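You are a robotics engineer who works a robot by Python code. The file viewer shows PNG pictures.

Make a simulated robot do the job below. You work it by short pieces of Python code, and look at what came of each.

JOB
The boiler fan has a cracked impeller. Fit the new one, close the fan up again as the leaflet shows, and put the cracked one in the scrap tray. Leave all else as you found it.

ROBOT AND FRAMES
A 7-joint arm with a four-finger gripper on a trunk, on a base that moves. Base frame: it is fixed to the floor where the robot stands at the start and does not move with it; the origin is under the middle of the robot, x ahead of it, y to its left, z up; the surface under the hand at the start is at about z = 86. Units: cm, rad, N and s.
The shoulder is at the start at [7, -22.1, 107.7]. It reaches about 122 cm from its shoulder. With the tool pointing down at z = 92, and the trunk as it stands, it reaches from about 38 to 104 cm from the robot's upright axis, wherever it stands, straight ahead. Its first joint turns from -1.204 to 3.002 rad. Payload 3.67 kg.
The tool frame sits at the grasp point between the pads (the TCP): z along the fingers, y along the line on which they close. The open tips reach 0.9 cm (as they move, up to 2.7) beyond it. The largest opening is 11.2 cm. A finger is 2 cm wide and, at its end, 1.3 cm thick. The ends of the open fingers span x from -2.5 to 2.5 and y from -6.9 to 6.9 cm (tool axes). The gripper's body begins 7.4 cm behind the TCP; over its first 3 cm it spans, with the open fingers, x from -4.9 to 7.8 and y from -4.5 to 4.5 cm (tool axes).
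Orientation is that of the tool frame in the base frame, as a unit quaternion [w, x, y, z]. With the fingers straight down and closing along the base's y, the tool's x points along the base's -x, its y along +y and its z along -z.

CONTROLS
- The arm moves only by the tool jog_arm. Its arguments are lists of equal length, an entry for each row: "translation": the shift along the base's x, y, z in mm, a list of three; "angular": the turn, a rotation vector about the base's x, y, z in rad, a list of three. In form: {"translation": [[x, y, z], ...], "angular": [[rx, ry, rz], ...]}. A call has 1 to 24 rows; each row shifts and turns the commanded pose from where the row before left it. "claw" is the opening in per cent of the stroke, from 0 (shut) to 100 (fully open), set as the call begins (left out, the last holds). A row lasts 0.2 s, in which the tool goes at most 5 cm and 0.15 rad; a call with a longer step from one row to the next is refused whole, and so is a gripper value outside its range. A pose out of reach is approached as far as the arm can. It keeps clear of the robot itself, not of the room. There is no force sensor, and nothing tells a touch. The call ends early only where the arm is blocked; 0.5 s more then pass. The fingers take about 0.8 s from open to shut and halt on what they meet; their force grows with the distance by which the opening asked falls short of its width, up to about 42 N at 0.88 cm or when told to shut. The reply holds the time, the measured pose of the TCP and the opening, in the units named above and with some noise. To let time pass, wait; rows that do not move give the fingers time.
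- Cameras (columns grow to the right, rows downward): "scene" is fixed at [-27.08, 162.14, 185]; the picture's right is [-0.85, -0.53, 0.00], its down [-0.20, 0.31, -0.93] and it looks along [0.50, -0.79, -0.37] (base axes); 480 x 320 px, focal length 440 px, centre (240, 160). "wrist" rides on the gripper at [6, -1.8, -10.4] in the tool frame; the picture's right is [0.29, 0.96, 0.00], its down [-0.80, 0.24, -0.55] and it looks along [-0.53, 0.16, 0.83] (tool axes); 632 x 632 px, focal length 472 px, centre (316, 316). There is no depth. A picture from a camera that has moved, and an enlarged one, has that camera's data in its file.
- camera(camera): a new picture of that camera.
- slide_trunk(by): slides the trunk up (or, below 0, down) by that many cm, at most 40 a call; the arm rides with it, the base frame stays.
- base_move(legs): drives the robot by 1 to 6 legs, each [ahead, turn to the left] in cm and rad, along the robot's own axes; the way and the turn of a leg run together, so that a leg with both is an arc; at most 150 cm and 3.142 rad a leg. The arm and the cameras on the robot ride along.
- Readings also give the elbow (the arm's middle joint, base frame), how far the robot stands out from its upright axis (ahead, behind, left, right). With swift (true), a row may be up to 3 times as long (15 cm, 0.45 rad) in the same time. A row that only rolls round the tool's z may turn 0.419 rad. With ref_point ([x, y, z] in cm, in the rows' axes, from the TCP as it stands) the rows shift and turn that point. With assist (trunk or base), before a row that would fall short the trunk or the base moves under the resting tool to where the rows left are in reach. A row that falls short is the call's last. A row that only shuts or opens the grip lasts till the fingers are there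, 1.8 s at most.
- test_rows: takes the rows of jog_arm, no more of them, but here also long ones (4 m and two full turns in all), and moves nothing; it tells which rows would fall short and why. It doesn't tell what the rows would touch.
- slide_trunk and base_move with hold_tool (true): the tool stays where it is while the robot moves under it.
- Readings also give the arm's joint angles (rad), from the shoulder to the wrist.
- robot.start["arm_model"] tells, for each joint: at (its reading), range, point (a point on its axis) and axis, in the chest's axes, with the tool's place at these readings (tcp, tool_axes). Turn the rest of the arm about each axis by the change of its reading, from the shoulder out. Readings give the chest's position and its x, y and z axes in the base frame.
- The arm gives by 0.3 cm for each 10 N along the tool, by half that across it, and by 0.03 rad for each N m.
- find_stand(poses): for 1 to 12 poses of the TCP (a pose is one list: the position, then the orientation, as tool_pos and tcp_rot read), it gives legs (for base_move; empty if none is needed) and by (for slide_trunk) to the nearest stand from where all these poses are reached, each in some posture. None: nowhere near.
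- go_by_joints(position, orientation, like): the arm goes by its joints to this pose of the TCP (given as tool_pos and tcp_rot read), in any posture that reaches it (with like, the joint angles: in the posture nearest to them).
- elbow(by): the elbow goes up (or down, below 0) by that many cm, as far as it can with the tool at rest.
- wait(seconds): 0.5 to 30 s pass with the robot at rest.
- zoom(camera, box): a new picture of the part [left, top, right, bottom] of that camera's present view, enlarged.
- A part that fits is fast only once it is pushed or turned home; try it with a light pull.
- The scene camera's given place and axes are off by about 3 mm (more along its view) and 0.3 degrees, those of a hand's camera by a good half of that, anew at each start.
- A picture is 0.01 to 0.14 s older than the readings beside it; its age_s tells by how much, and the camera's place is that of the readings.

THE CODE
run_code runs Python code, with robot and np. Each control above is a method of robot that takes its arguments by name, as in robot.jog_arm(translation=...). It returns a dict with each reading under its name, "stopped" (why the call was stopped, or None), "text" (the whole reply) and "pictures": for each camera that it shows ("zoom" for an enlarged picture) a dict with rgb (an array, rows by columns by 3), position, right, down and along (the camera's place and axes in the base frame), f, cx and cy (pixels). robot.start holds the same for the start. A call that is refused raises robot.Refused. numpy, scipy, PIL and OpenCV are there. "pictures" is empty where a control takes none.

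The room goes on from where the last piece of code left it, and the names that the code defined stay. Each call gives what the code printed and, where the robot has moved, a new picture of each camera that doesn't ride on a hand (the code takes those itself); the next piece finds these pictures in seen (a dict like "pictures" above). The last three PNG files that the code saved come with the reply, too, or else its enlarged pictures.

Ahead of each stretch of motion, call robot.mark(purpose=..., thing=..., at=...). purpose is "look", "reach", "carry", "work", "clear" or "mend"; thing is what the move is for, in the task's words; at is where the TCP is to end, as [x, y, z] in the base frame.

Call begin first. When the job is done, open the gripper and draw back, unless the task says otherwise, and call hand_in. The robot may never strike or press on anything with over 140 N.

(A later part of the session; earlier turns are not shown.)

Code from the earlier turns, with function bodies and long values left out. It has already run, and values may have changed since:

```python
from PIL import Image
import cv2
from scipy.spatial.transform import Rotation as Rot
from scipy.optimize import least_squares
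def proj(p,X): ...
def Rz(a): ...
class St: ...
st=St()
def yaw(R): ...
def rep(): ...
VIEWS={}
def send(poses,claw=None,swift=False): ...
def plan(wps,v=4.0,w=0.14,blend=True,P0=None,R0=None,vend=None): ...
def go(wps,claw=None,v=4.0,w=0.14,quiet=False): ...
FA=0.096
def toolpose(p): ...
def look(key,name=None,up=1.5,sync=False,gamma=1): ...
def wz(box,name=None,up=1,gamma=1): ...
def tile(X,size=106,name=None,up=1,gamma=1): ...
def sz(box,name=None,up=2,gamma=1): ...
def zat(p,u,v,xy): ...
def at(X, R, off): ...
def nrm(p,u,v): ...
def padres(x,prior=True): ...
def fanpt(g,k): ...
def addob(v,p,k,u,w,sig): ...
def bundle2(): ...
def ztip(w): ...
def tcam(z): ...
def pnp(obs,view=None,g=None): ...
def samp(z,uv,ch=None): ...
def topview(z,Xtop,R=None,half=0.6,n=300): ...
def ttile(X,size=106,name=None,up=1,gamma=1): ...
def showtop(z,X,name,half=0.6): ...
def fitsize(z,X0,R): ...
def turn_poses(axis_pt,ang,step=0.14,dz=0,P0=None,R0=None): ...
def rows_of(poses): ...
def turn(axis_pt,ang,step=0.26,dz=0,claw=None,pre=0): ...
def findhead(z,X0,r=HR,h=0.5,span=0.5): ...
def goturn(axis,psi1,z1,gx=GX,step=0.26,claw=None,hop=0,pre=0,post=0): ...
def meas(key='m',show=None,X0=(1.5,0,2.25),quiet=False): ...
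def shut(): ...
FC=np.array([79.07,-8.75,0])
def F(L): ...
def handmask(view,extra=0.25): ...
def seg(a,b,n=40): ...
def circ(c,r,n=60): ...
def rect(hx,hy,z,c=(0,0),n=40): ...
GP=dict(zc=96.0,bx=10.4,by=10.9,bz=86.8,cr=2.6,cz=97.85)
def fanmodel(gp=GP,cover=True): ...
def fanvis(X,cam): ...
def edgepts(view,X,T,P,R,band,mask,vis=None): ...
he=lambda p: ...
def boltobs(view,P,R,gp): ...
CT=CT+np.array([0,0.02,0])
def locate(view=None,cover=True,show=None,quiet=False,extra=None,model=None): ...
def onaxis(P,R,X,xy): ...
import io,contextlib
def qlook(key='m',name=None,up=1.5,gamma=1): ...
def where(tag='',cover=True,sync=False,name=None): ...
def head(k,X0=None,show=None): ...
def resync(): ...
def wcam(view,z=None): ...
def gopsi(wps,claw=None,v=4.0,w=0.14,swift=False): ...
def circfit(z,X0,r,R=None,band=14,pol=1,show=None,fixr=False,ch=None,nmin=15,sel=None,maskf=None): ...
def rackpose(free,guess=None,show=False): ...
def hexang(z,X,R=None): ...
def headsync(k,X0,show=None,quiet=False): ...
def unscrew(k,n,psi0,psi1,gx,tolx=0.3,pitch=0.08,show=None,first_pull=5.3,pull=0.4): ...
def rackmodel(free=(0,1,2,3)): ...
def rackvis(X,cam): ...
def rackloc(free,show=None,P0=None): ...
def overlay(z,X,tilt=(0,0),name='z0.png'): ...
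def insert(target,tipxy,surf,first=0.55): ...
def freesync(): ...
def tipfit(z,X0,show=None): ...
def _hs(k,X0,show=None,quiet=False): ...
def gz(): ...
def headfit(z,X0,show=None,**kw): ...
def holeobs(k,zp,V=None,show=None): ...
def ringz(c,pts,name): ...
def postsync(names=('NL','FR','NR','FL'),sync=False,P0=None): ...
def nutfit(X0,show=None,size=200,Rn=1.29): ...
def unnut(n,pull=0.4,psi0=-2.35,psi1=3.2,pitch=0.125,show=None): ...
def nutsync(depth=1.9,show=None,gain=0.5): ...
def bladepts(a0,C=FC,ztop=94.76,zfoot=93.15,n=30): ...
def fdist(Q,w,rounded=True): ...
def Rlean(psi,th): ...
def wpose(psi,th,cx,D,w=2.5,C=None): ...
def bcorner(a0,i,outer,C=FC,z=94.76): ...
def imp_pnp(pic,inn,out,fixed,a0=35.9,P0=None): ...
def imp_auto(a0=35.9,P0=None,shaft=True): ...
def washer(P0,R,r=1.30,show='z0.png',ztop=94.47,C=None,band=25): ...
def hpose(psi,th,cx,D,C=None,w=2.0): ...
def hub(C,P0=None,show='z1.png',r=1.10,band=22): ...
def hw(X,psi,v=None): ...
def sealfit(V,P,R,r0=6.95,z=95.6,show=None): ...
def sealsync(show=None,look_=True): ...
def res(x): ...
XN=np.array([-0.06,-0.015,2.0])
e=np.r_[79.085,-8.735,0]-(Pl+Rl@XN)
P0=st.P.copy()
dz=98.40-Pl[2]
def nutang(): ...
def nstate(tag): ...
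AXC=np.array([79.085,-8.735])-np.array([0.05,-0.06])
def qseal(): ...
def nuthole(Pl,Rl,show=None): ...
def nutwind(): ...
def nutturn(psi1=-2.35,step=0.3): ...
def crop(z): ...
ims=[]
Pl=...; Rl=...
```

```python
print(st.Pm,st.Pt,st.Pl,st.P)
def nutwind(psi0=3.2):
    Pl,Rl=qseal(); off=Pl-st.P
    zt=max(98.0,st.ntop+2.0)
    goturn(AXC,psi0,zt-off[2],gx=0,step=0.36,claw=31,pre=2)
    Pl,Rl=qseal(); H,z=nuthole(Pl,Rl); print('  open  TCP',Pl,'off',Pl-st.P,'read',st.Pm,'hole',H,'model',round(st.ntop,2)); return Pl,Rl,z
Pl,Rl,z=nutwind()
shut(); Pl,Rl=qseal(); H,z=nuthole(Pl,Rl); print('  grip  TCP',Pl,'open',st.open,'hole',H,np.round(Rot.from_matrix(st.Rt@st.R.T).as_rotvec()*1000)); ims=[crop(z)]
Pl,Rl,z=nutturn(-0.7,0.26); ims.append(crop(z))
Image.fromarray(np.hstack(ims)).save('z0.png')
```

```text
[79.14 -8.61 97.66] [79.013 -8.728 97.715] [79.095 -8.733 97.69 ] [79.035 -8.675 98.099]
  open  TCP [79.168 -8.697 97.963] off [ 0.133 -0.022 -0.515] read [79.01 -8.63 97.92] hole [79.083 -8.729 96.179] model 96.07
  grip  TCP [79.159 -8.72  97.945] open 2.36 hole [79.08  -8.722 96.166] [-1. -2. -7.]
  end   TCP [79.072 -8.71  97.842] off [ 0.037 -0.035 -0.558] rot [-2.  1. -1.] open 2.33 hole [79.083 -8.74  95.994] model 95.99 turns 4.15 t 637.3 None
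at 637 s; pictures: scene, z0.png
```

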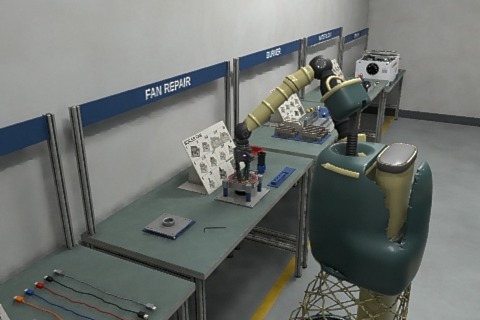

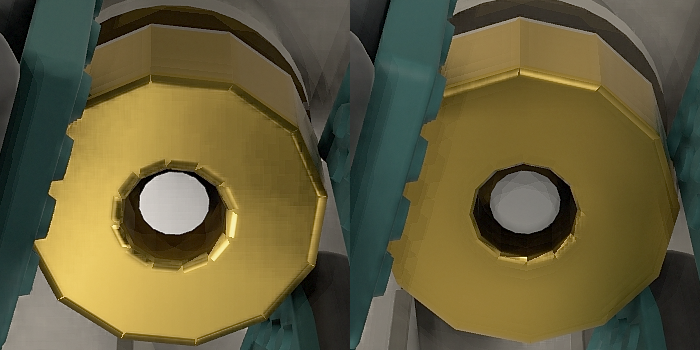

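```python
ims=[crop(z)]; print(nutang())
r=goturn(AXC,st.psi-0.35,st.P[2],gx=0,step=0.12)
Pl,Rl=qseal(); H,z=nuthole(Pl,Rl); print(Pl,H,st.open,np.round(Rot.from_matrix(st.Rt@st.R.T).as_rotvec()*1000)); print(nutang()); ims.append(crop(z))
Image.fromarray(np.hstack(ims)).resize((1400,700),Image.LANCZOS).save('z0.png')
```

```text
(array([-1.916,  0.405,  4.947]), np.float64(9.3), np.float64(19.5), 52, 171)
[79.063 -8.72  97.838] [79.07  -8.751 95.993] 2.33 [ 2. -0. 16.]
(array([-1.813,  0.438,  4.758]), np.float64(26.3), np.float64(25.6), 63, 170)
at 639 s; pictures: scene, z0.png
```

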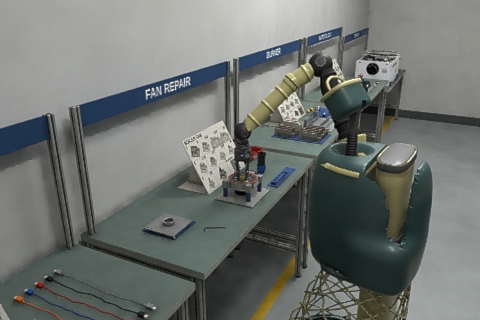

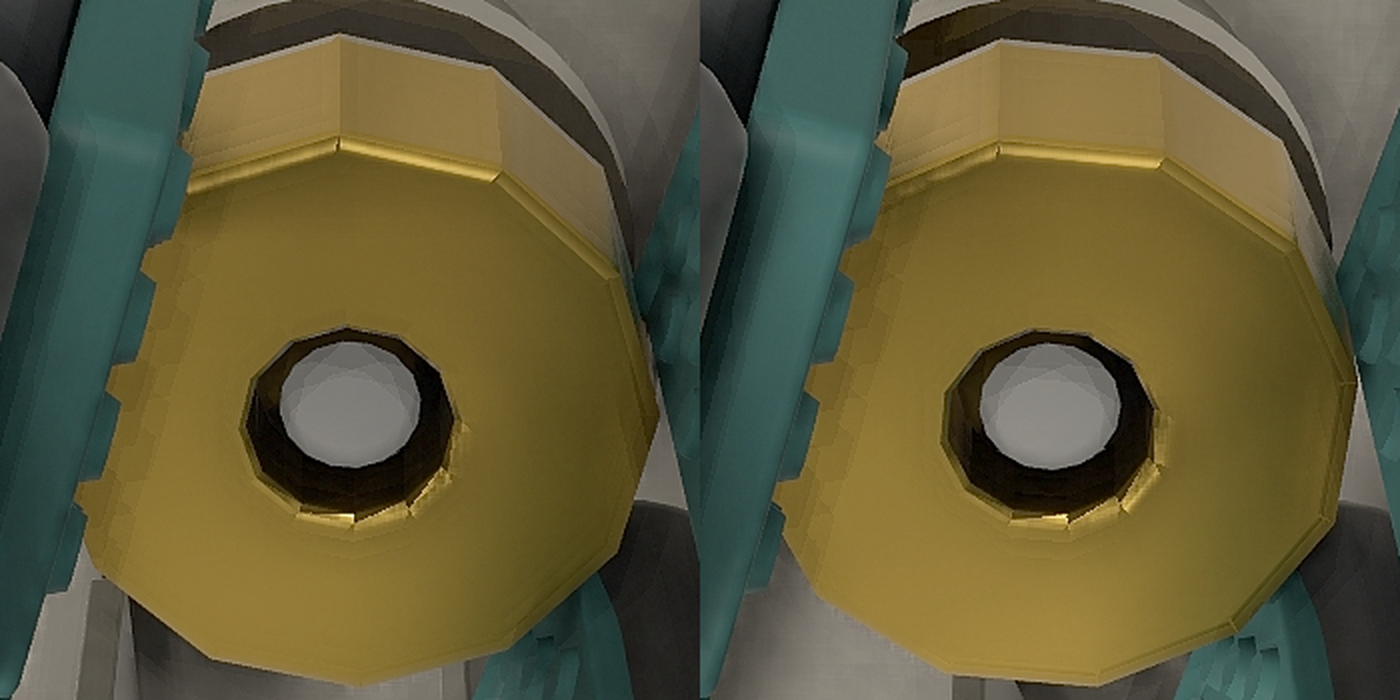

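```python
def topv(V,P,R,z,half=6.5,n=650,C=None):
    C=FC if C is None else C; a=np.linspace(half,-half,n); dX,dY=np.meshgrid(a,a,indexing='ij'); W=np.c_[C[0]+dX.ravel(),C[1]+dY.ravel(),np.full(n*n,z)]
    uv=proj(tcam(V),(W-P)@R).astype(np.float32)-0.5
    return cv2.remap(V['rgb'],uv[:,0].reshape(n,n),uv[:,1].reshape(n,n),cv2.INTER_CUBIC)
Vn=VIEWS['newseat']; A=topv(Vn,Vn['Pl'],Vn['Rl'],94.76); B=topv(st.view,Pl,Rl,94.76)
Image.fromarray(np.hstack([A,B])).save('z0.png')
V0=VIEWS['n0']; print({k:V0[k] for k in V0 if k in('P','Pl','open')})
Image.fromarray(V0['rgb']).resize((948,948),Image.LANCZOS).save('z1.png')
```

```text
{'P': array([ 78.921,  -9.051, 101.49 ]), 'open': 4.28, 'Pl': array([ 79.082,  -9.068, 101.409])}
at 639 s; pictures: z0.png, z1.png
```

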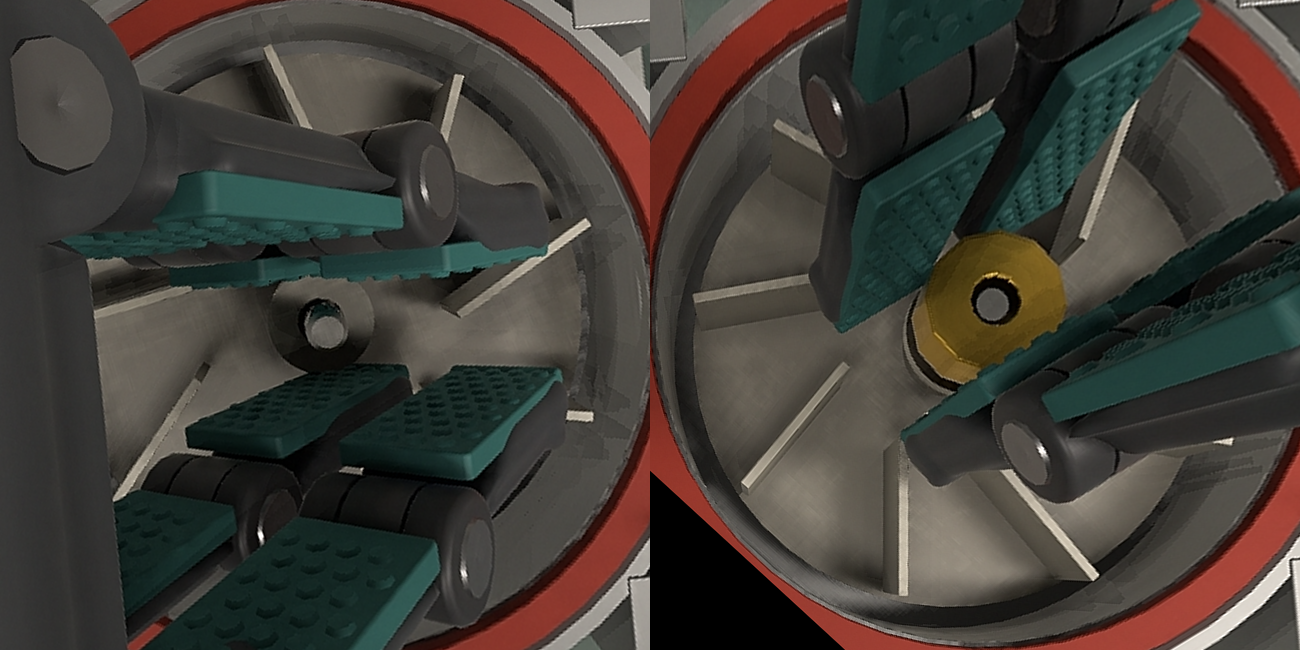

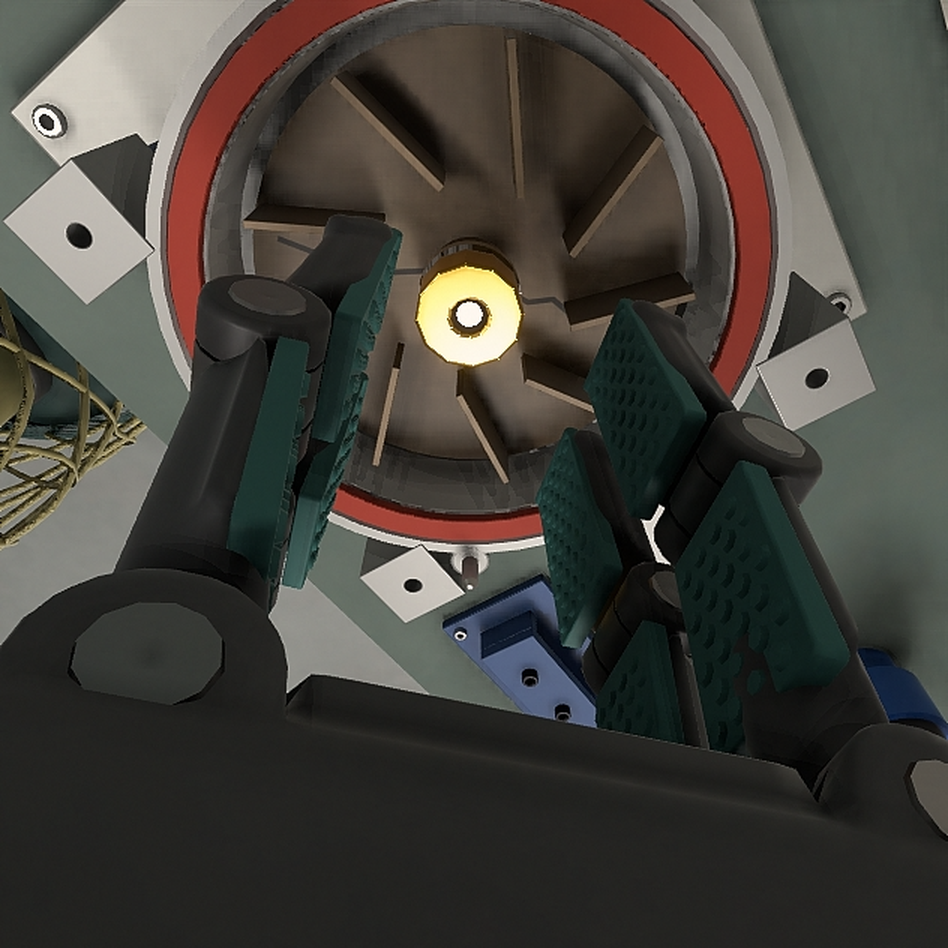

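```python
ims=[crop(z)]
r=goturn(AXC,st.psi-0.30,st.P[2],gx=0,step=0.12)
Pl,Rl=qseal(); H,z=nuthole(Pl,Rl); print(Pl,H,st.open,np.round(Rot.from_matrix(st.Rt@st.R.T).as_rotvec()*1000),st.r['chest axes']); ims.append(crop(z))
Image.fromarray(np.hstack(ims)).resize((1400,700),Image.LANCZOS).save('z0.png')
Image.fromarray(np.hstack([B,topv(st.view,Pl,Rl,94.76)])).save('z1.png')
```

```text
[79.069 -8.702 97.825] [79.074 -8.741 95.991] 2.33 [-3. -2. -5.] [[1.0, -0.0069, -0.0001], [0.0069, 1.0, 0.0002], [0.0001, -0.0002, 1.0]]
at 640 s; pictures: scene, z0.png, z1.png
```

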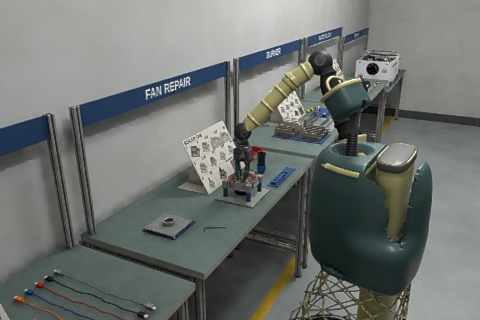

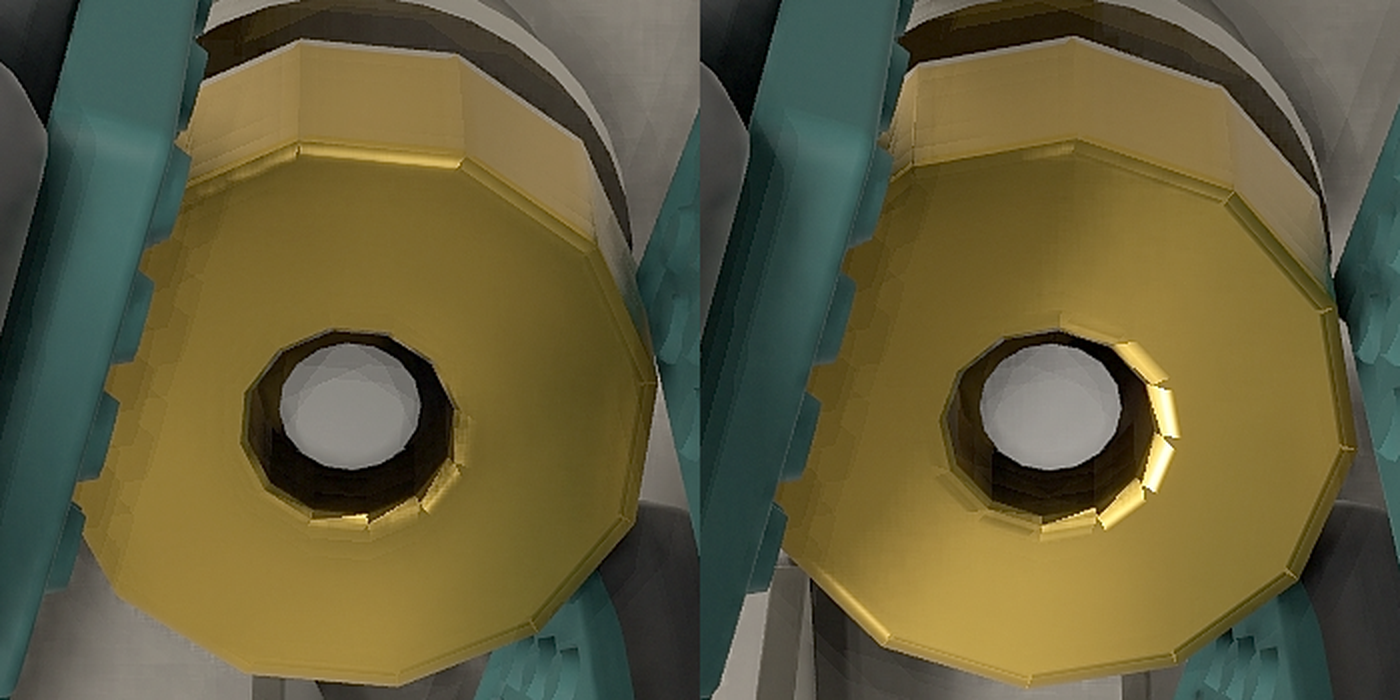

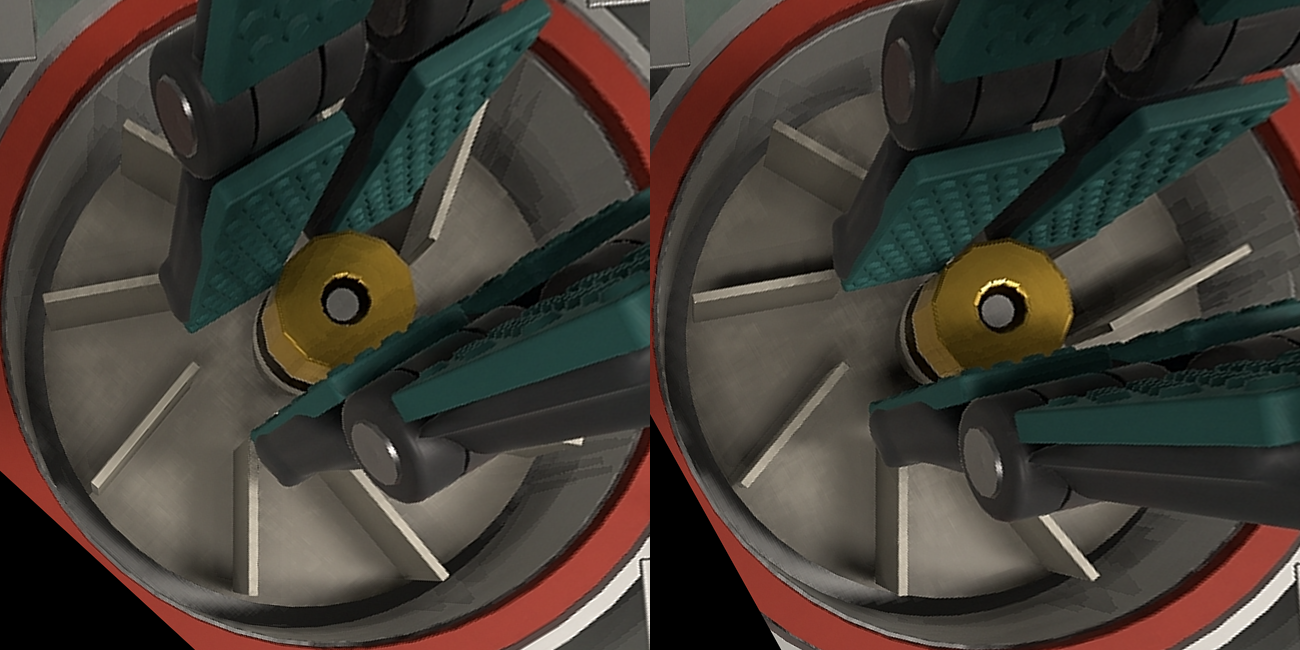

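```python
VIEWS['nuttight']=st.view
A=topv(V0,V0['Pl'],V0['Rl'],95.98,half=1.6,n=400); B2=topv(st.view,Pl,Rl,95.98,half=1.6,n=400)
Image.fromarray(np.hstack([A,B2])).save('z0.png')
ims=[VIEWS[k]['rgb'] for k in ('cov1','cov2','cov3','cov4')]
for k in ('cov0','cov1','cov2','cov3','cov4'): print(k,VIEWS[k]['P'],VIEWS[k].get('Pl'),VIEWS[k]['open'],round(yaw(VIEWS[k]['R']),3))
Image.fromarray(np.vstack([np.hstack(ims[:2]),np.hstack(ims[2:])])).save('z1.png')
sz([178,118,242,196],'s.png',2.5)
print(GP)
```

```text
cov0 [ 79.123  -8.873 101.203] [ 79.195  -8.761 101.112] 6.73 0.097
cov1 [79.162 -8.609 99.167] None 5.12 0.098
cov2 [ 79.067  -8.713 103.104] None 5.12 0.097
cov3 [89.414 35.723 90.774] None 5.12 0.096
cov4 [89.56  35.89  94.636] None 6.96 0.097
{'zc': 96.0, 'bx': 10.49, 'by': 10.97, 'bz': 86.52, 'cr': 2.608, 'cz': 97.94, 'boz': 86.95}
at 640 s; pictures: z0.png, z1.png, s.png
```

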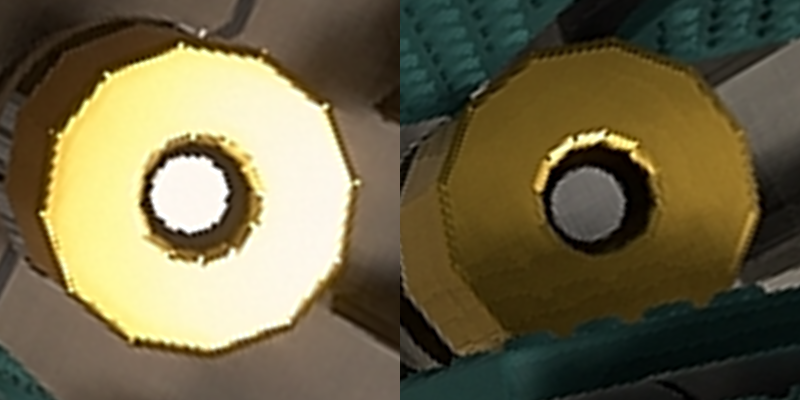

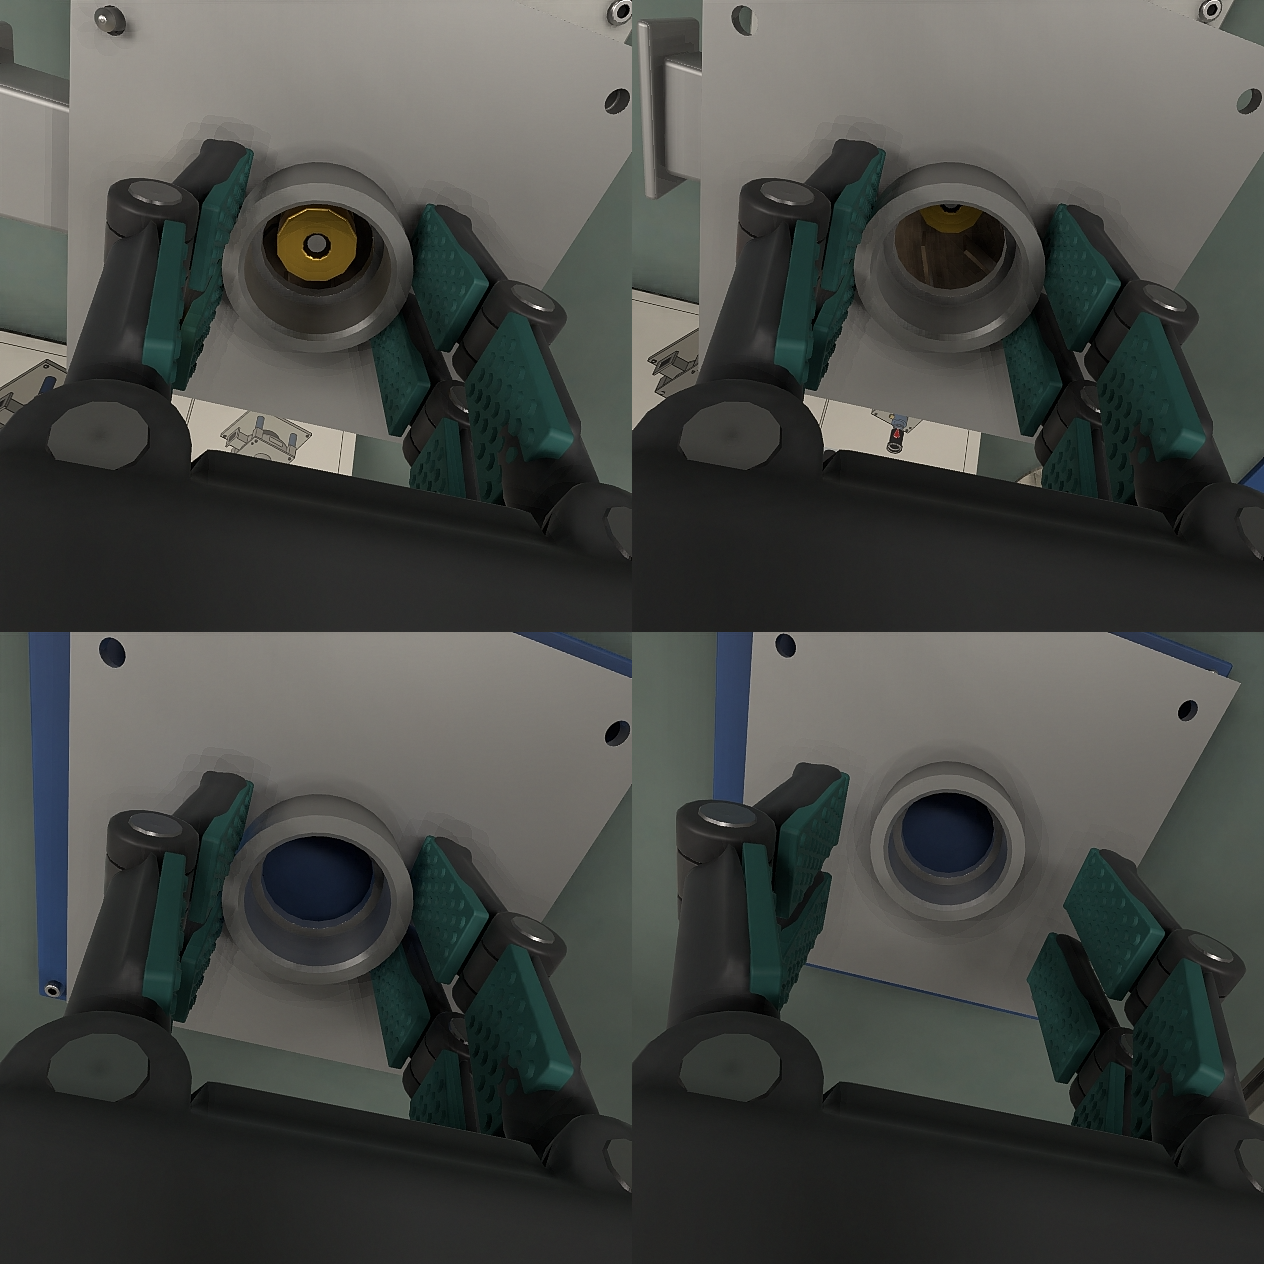

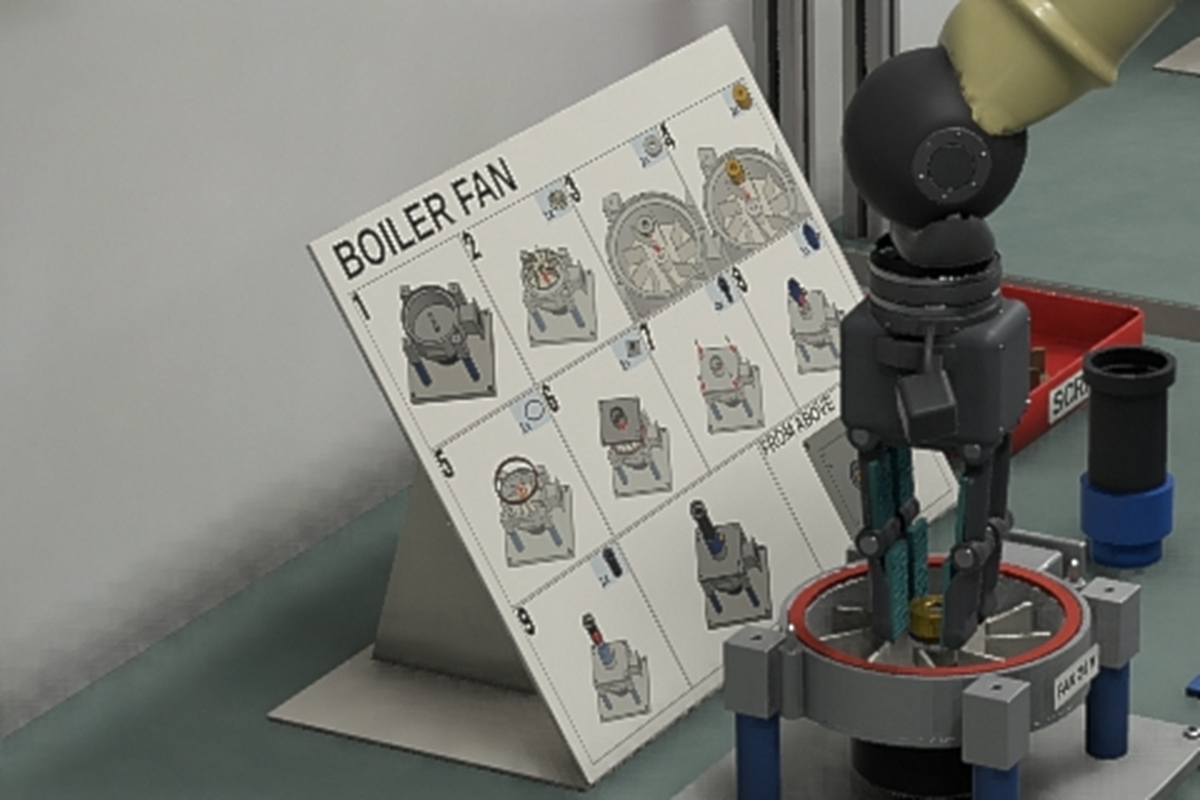

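```python
robot.mark(purpose='clear',thing='thumb nut',at=[79.1,-8.7,101.5])
st.P=st.P+np.array([0.05,-0.04,-0.55])   # book the drift; nothing presses here
P0=st.P.copy(); CP=np.array([89.46,35.72,90.7])
ps=[(st.P,st.R)]*2+plan([(P0+[0,0,4.0],st.R,2.0)])
send(ps,45)
Pl,Rl=sealsync(); VIEWS['inside']=st.view; Image.fromarray(st.view['rgb']).resize((948,948),Image.LANCZOS).save('w0.png')
st.P=0.5*(st.P+Pl)
robot.mark(purpose='reach',thing='cover',at=[89.46,35.72,90.7])
gopsi([(np.array([81.,2.,103.]),-1.0,4.0),(np.array([88.3,30.,99.5]),FA,4.5),(np.r_[CP[:2],96.5],FA,3.0),(np.r_[CP[:2],94.0],FA,2.0)],claw=62); rep()
look('cv0','w.png',1.5)
```

```text
seal pose [ 79.072  -8.668 101.787] off cmd [-0.013  0.047 -0.064] n 48
t 645.8 P [89.45 35.83 94.14] err [-0.01  0.11  0.14] rot err [-0.     0.002 -0.008] open 6.87 q [ 2.114 -0.295  0.979  1.175 -0.737 -1.197  1.042] stopped None
true [89.502 35.653 93.853] off cmd [ 0.042 -0.067 -0.147] [ 1.2  1.6 -8. ] mrad
at 646 s; pictures: scene, w0.png, w.png
```

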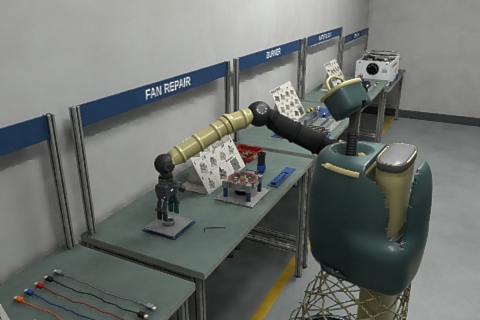

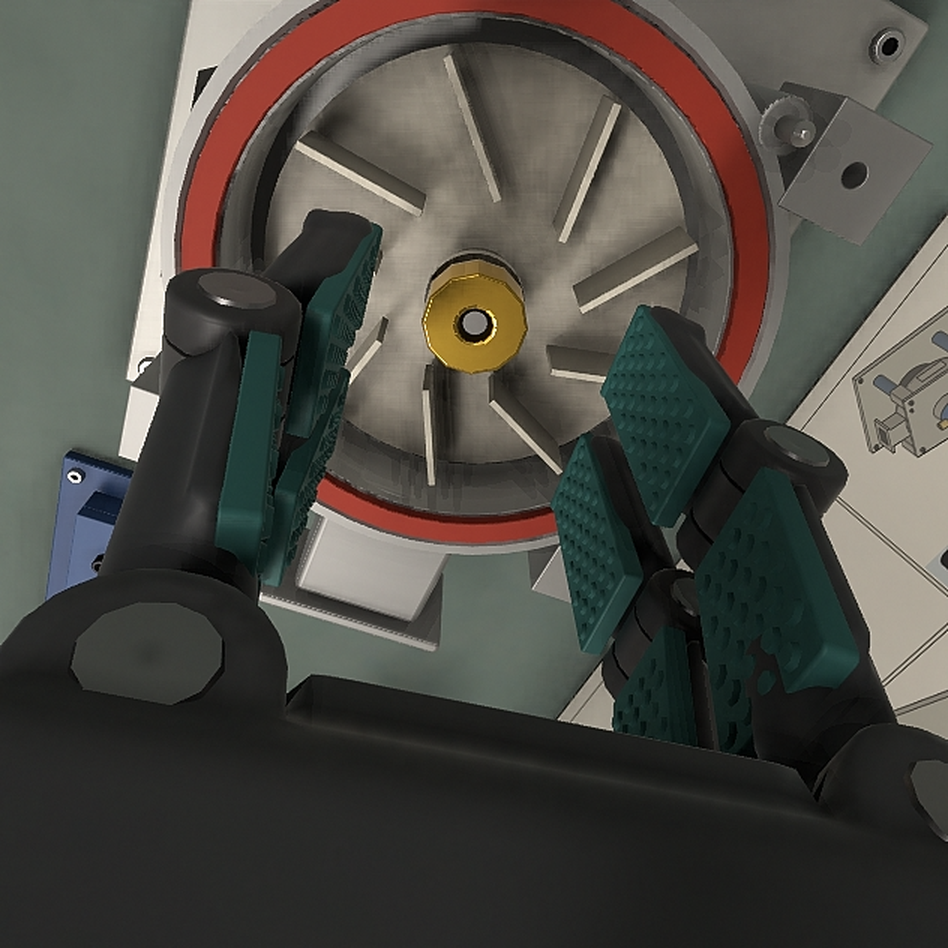

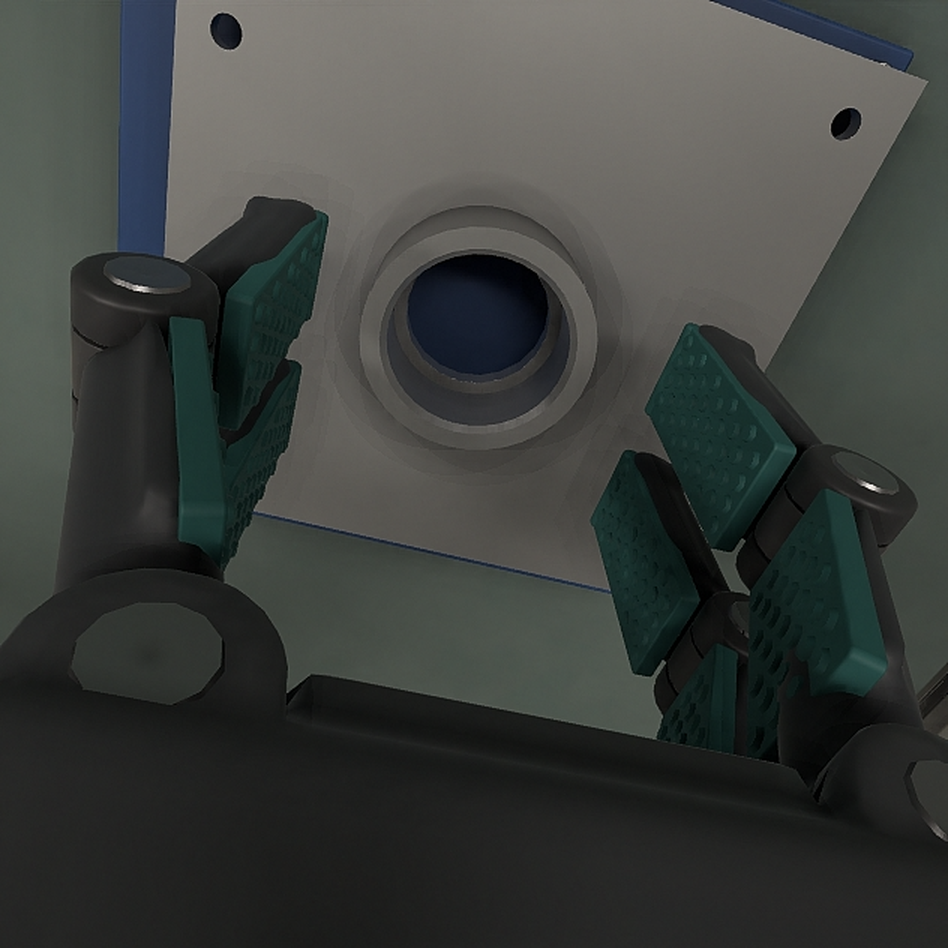

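```python
CH={'NL':(-6.4,6.4),'pNR':(-4.4,-6.4),'NR':(-6.4,-6.4),'FR':(6.4,-6.4),'FL':(6.4,6.4),'pFL':(4.4,6.4)}
def coverfit(X0,a0=FA,names=('NL','pNR'),show=True,level=True):
    V=st.view; R=V['R']; obs=[]; tiles=[]
    for k in names:
        Xh=X0+(Rz(a0)@np.r_[CH[k],0])@R; zz=ttile(Xh); X,r_,n=circfit(zz,Xh,0.32,band=60,pol=1,show='t.png'); X,r_,n=circfit(zz,X,r_,band=8,pol=0,show='t.png')
        obs.append((tcam(zz),k,proj(tcam(zz),X))); tiles.append(np.array(Image.open('t.png'))); print(k,X,round(r_,3),n)
    def res(x): return np.concatenate([proj(c,x[:3]+(Rz(x[3])@np.r_[CH[k],0])@R)-uv for c,k,uv in obs])
    s=least_squares(res,np.r_[X0,a0]); 
    if show: Image.fromarray(np.hstack(tiles)).save('z0.png')
    return s.x[:3],s.x[3]
Xc,ac=coverfit(np.array([0,0.1,6.4])); print(Xc,ac,'yaw tool',yaw(st.Rt),st.Pt+st.Rt@Xc)
zz=ttile(Xc-[0,0,1.85],220); print(circfit(zz,Xc-[0,0,1.85],2.05,pol=1,band=15,show='z1.png'))
```

```text
NL [6.414 6.418 6.418] 0.319 90
pNR [ 4.287 -6.601  6.397] 0.319 90
[-0.034 -0.087  6.096] 0.09485919975707513 yaw tool 0.08796403576142822 [89.534 35.577 87.757]
(array([0.1  , 0.012, 4.246]), np.float64(2.046419593320926), 89)
at 646 s; pictures: t.png, z0.png, z1.png
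```

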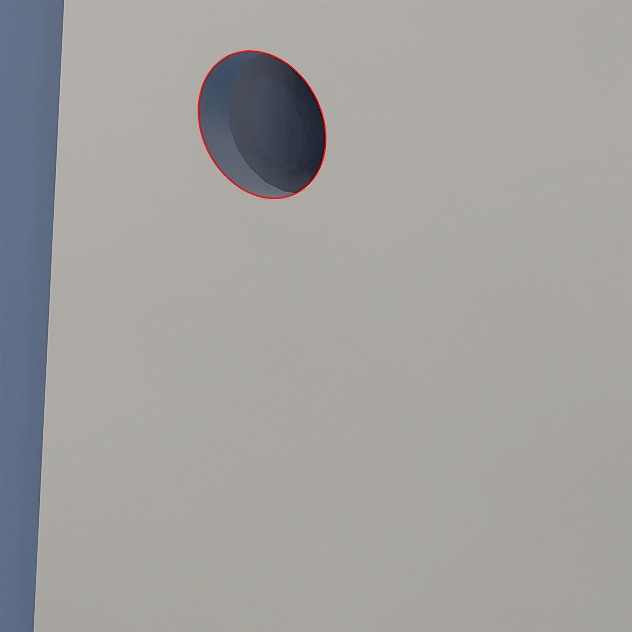

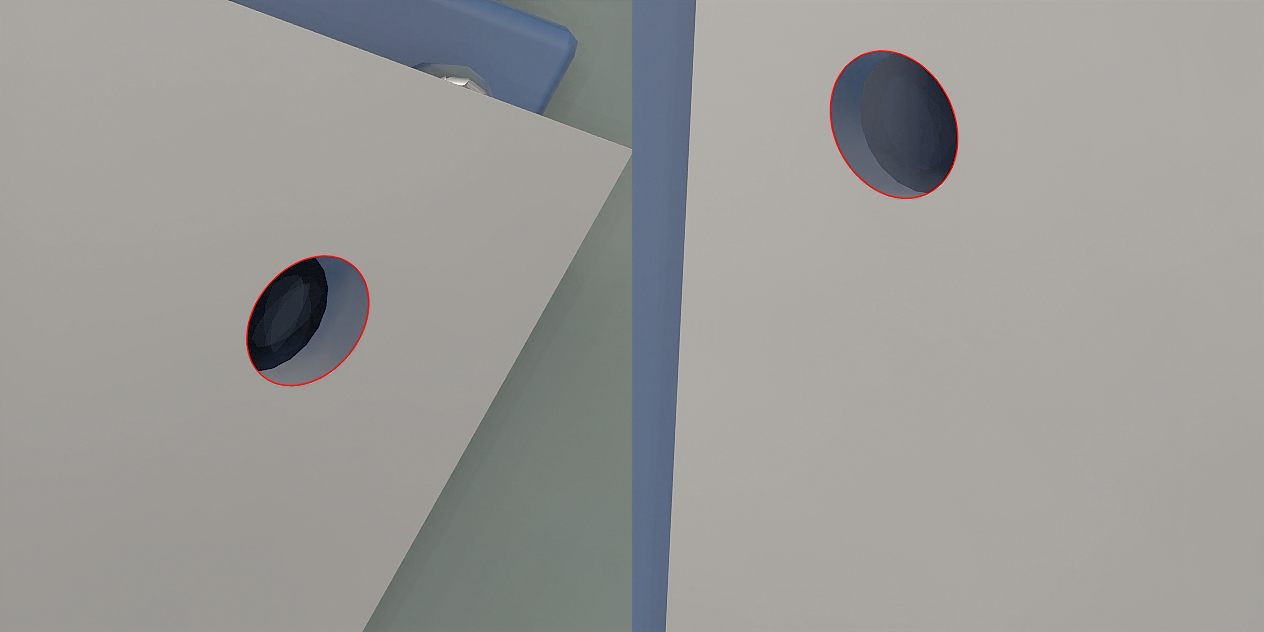

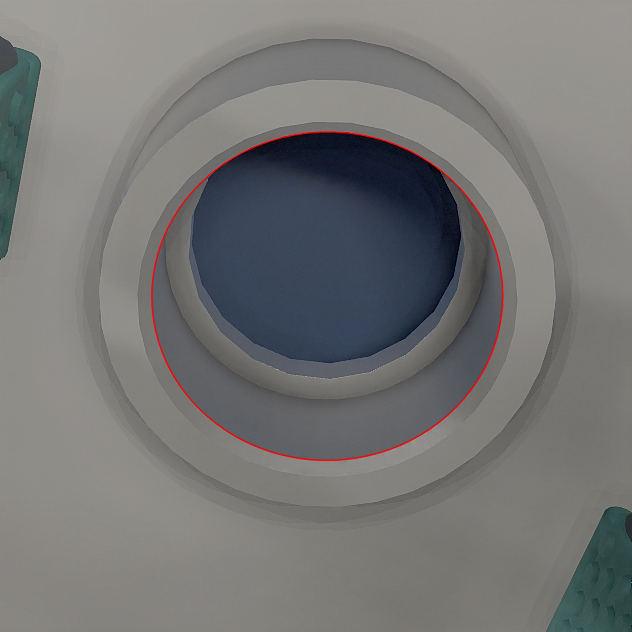

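```python
P0=st.P.copy(); d=st.Rt@np.array([0.02,0.03,6.35-3.15])
go([(P0+d*[1,1,0.6],Rz(0.004)@st.R,1.2),(P0+d,Rz(0.004)@st.R,0.6)],claw=58)
shut(); print(st.open)
look('cv1','w.png',1.5)
Xc,ac=coverfit(np.array([0,0.0,3.15])); print(Xc,ac,'yaw tool',yaw(st.Rt))
Image.fromarray(np.hstack([VIEWS['cov1']['rgb'],VIEWS['cv1']['rgb']])).save('w.png')
```

```text
t 647.3 P [89.45 35.8  90.94] err [0.018 0.048 0.14 ] rot err [-0.     0.002 -0.012] open 6.48 q [ 2.082 -0.304  0.96   1.183 -0.756 -1.162  1.054] stopped None
5.16
true [89.458 35.822 90.759] off cmd [ 0.026  0.07  -0.041] [  0.9   2.3 -13.3] mrad
NL [6.475 6.345 3.171] 0.318 90
pNR [ 4.358 -6.647  3.152] 0.319 90
[ 0.029 -0.143  2.934] 0.09318978666645072 yaw tool 0.0866705270307635
at 648 s; pictures: scene, t.png, z0.png, w.png
```

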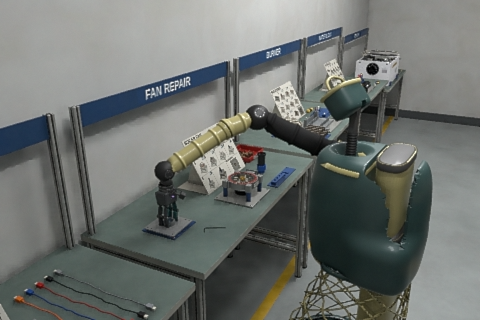

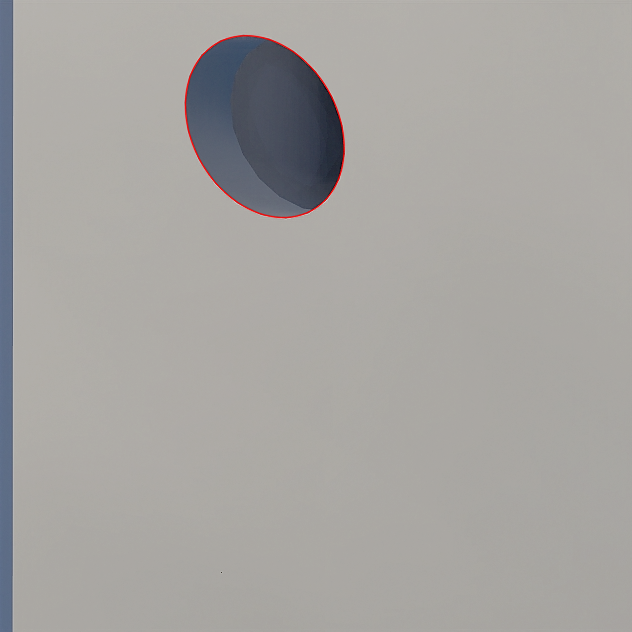

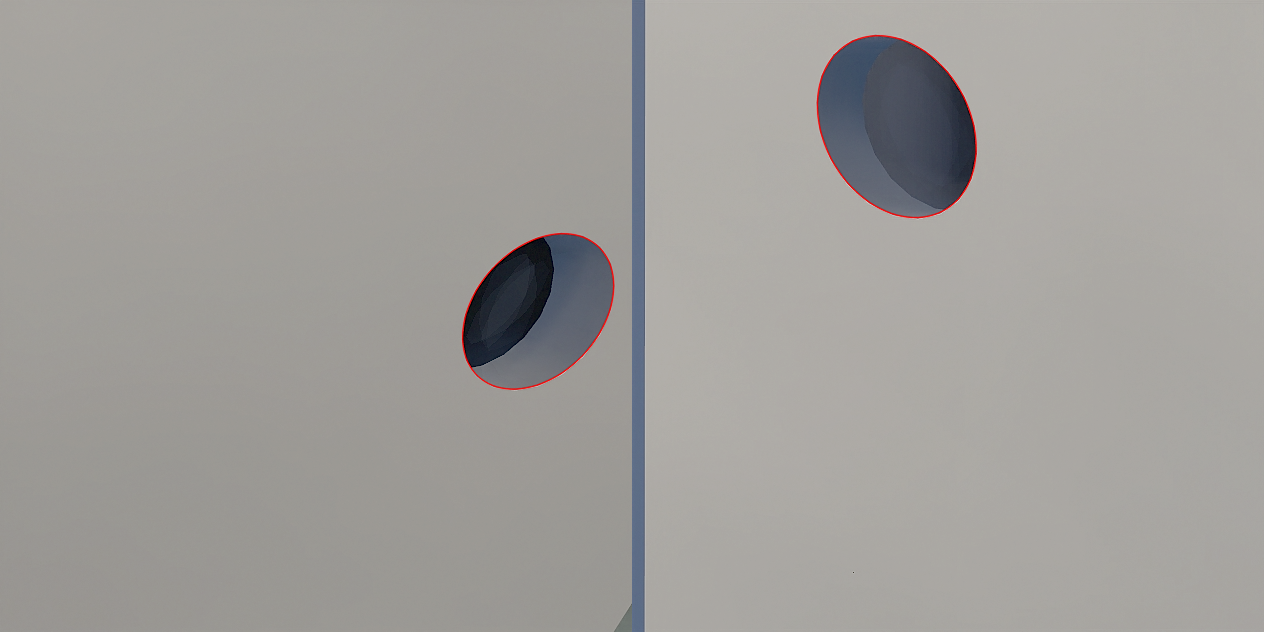

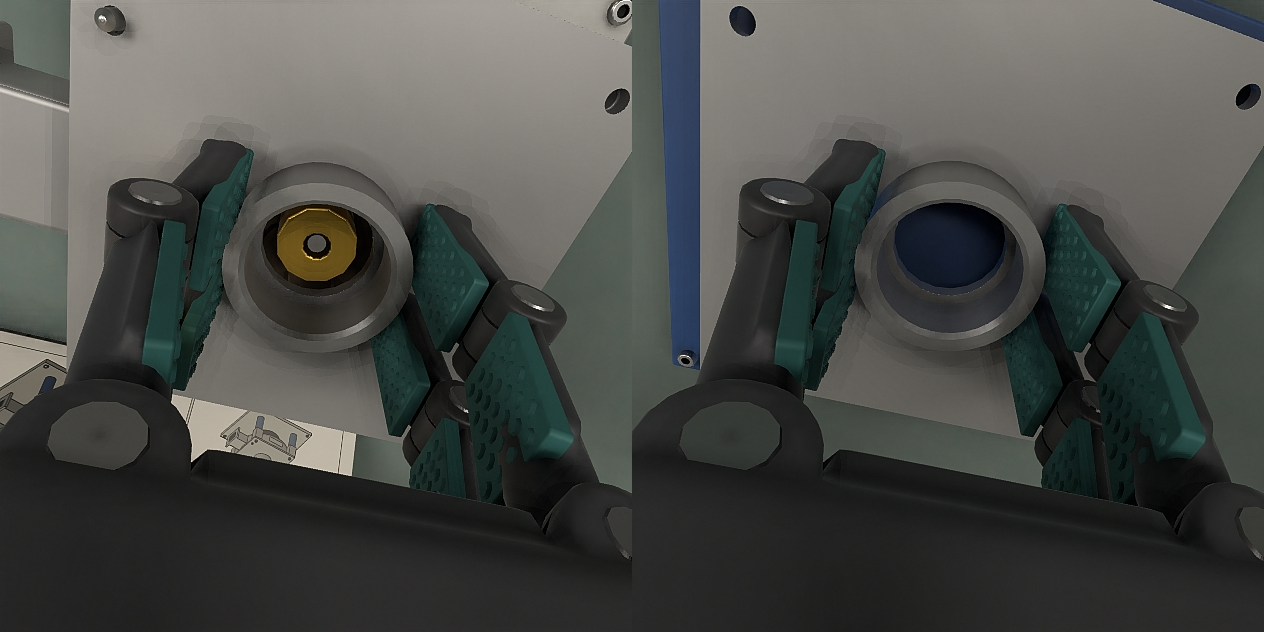

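```python
robot.mark(purpose='carry',thing='cover',at=[79.12,-8.74,99.15])
P0=st.P.copy(); Rc=Rz(0.003)@st.R
go([(P0+[0,0,3.0],None,1.5),(np.array([87.5,29.,100.]),None,3.5),(np.array([83.,10.,102.8]),Rc,4.0),(np.array([79.6,-6.5,102.6]),Rc,3.5),(np.array([79.12,-8.74,101.7]),Rc,1.5),(np.array([79.12,-8.74,100.75]),Rc,0.7)])
look('cv2','w.png',1.5)
Xc,ac=coverfit(np.array([0.05,0.0,3.15])); print(Xc,ac,'yaw tool',yaw(st.Rt))
```

```text
t 652.7 P [ 79.24  -8.85 100.78] err [ 0.12 -0.11  0.03] rot err [ 0.004  0.002 -0.007] open 5.16 q [ 2.484  0.506  0.791  2.056 -0.916 -1.089  0.962] stopped None
true [ 79.148  -8.841 100.781] off cmd [ 0.028 -0.101  0.031] [ 2.4  0.9 -5.8] mrad
NL [6.475 6.342 3.17 ] 0.319 90
pNR [ 4.357 -6.643  3.136] 0.318 90
[ 0.028 -0.141  2.94 ] 0.10387604345984056 yaw tool 0.09720958147623911
at 653 s; pictures: scene, w.png, t.png, z0.png
```

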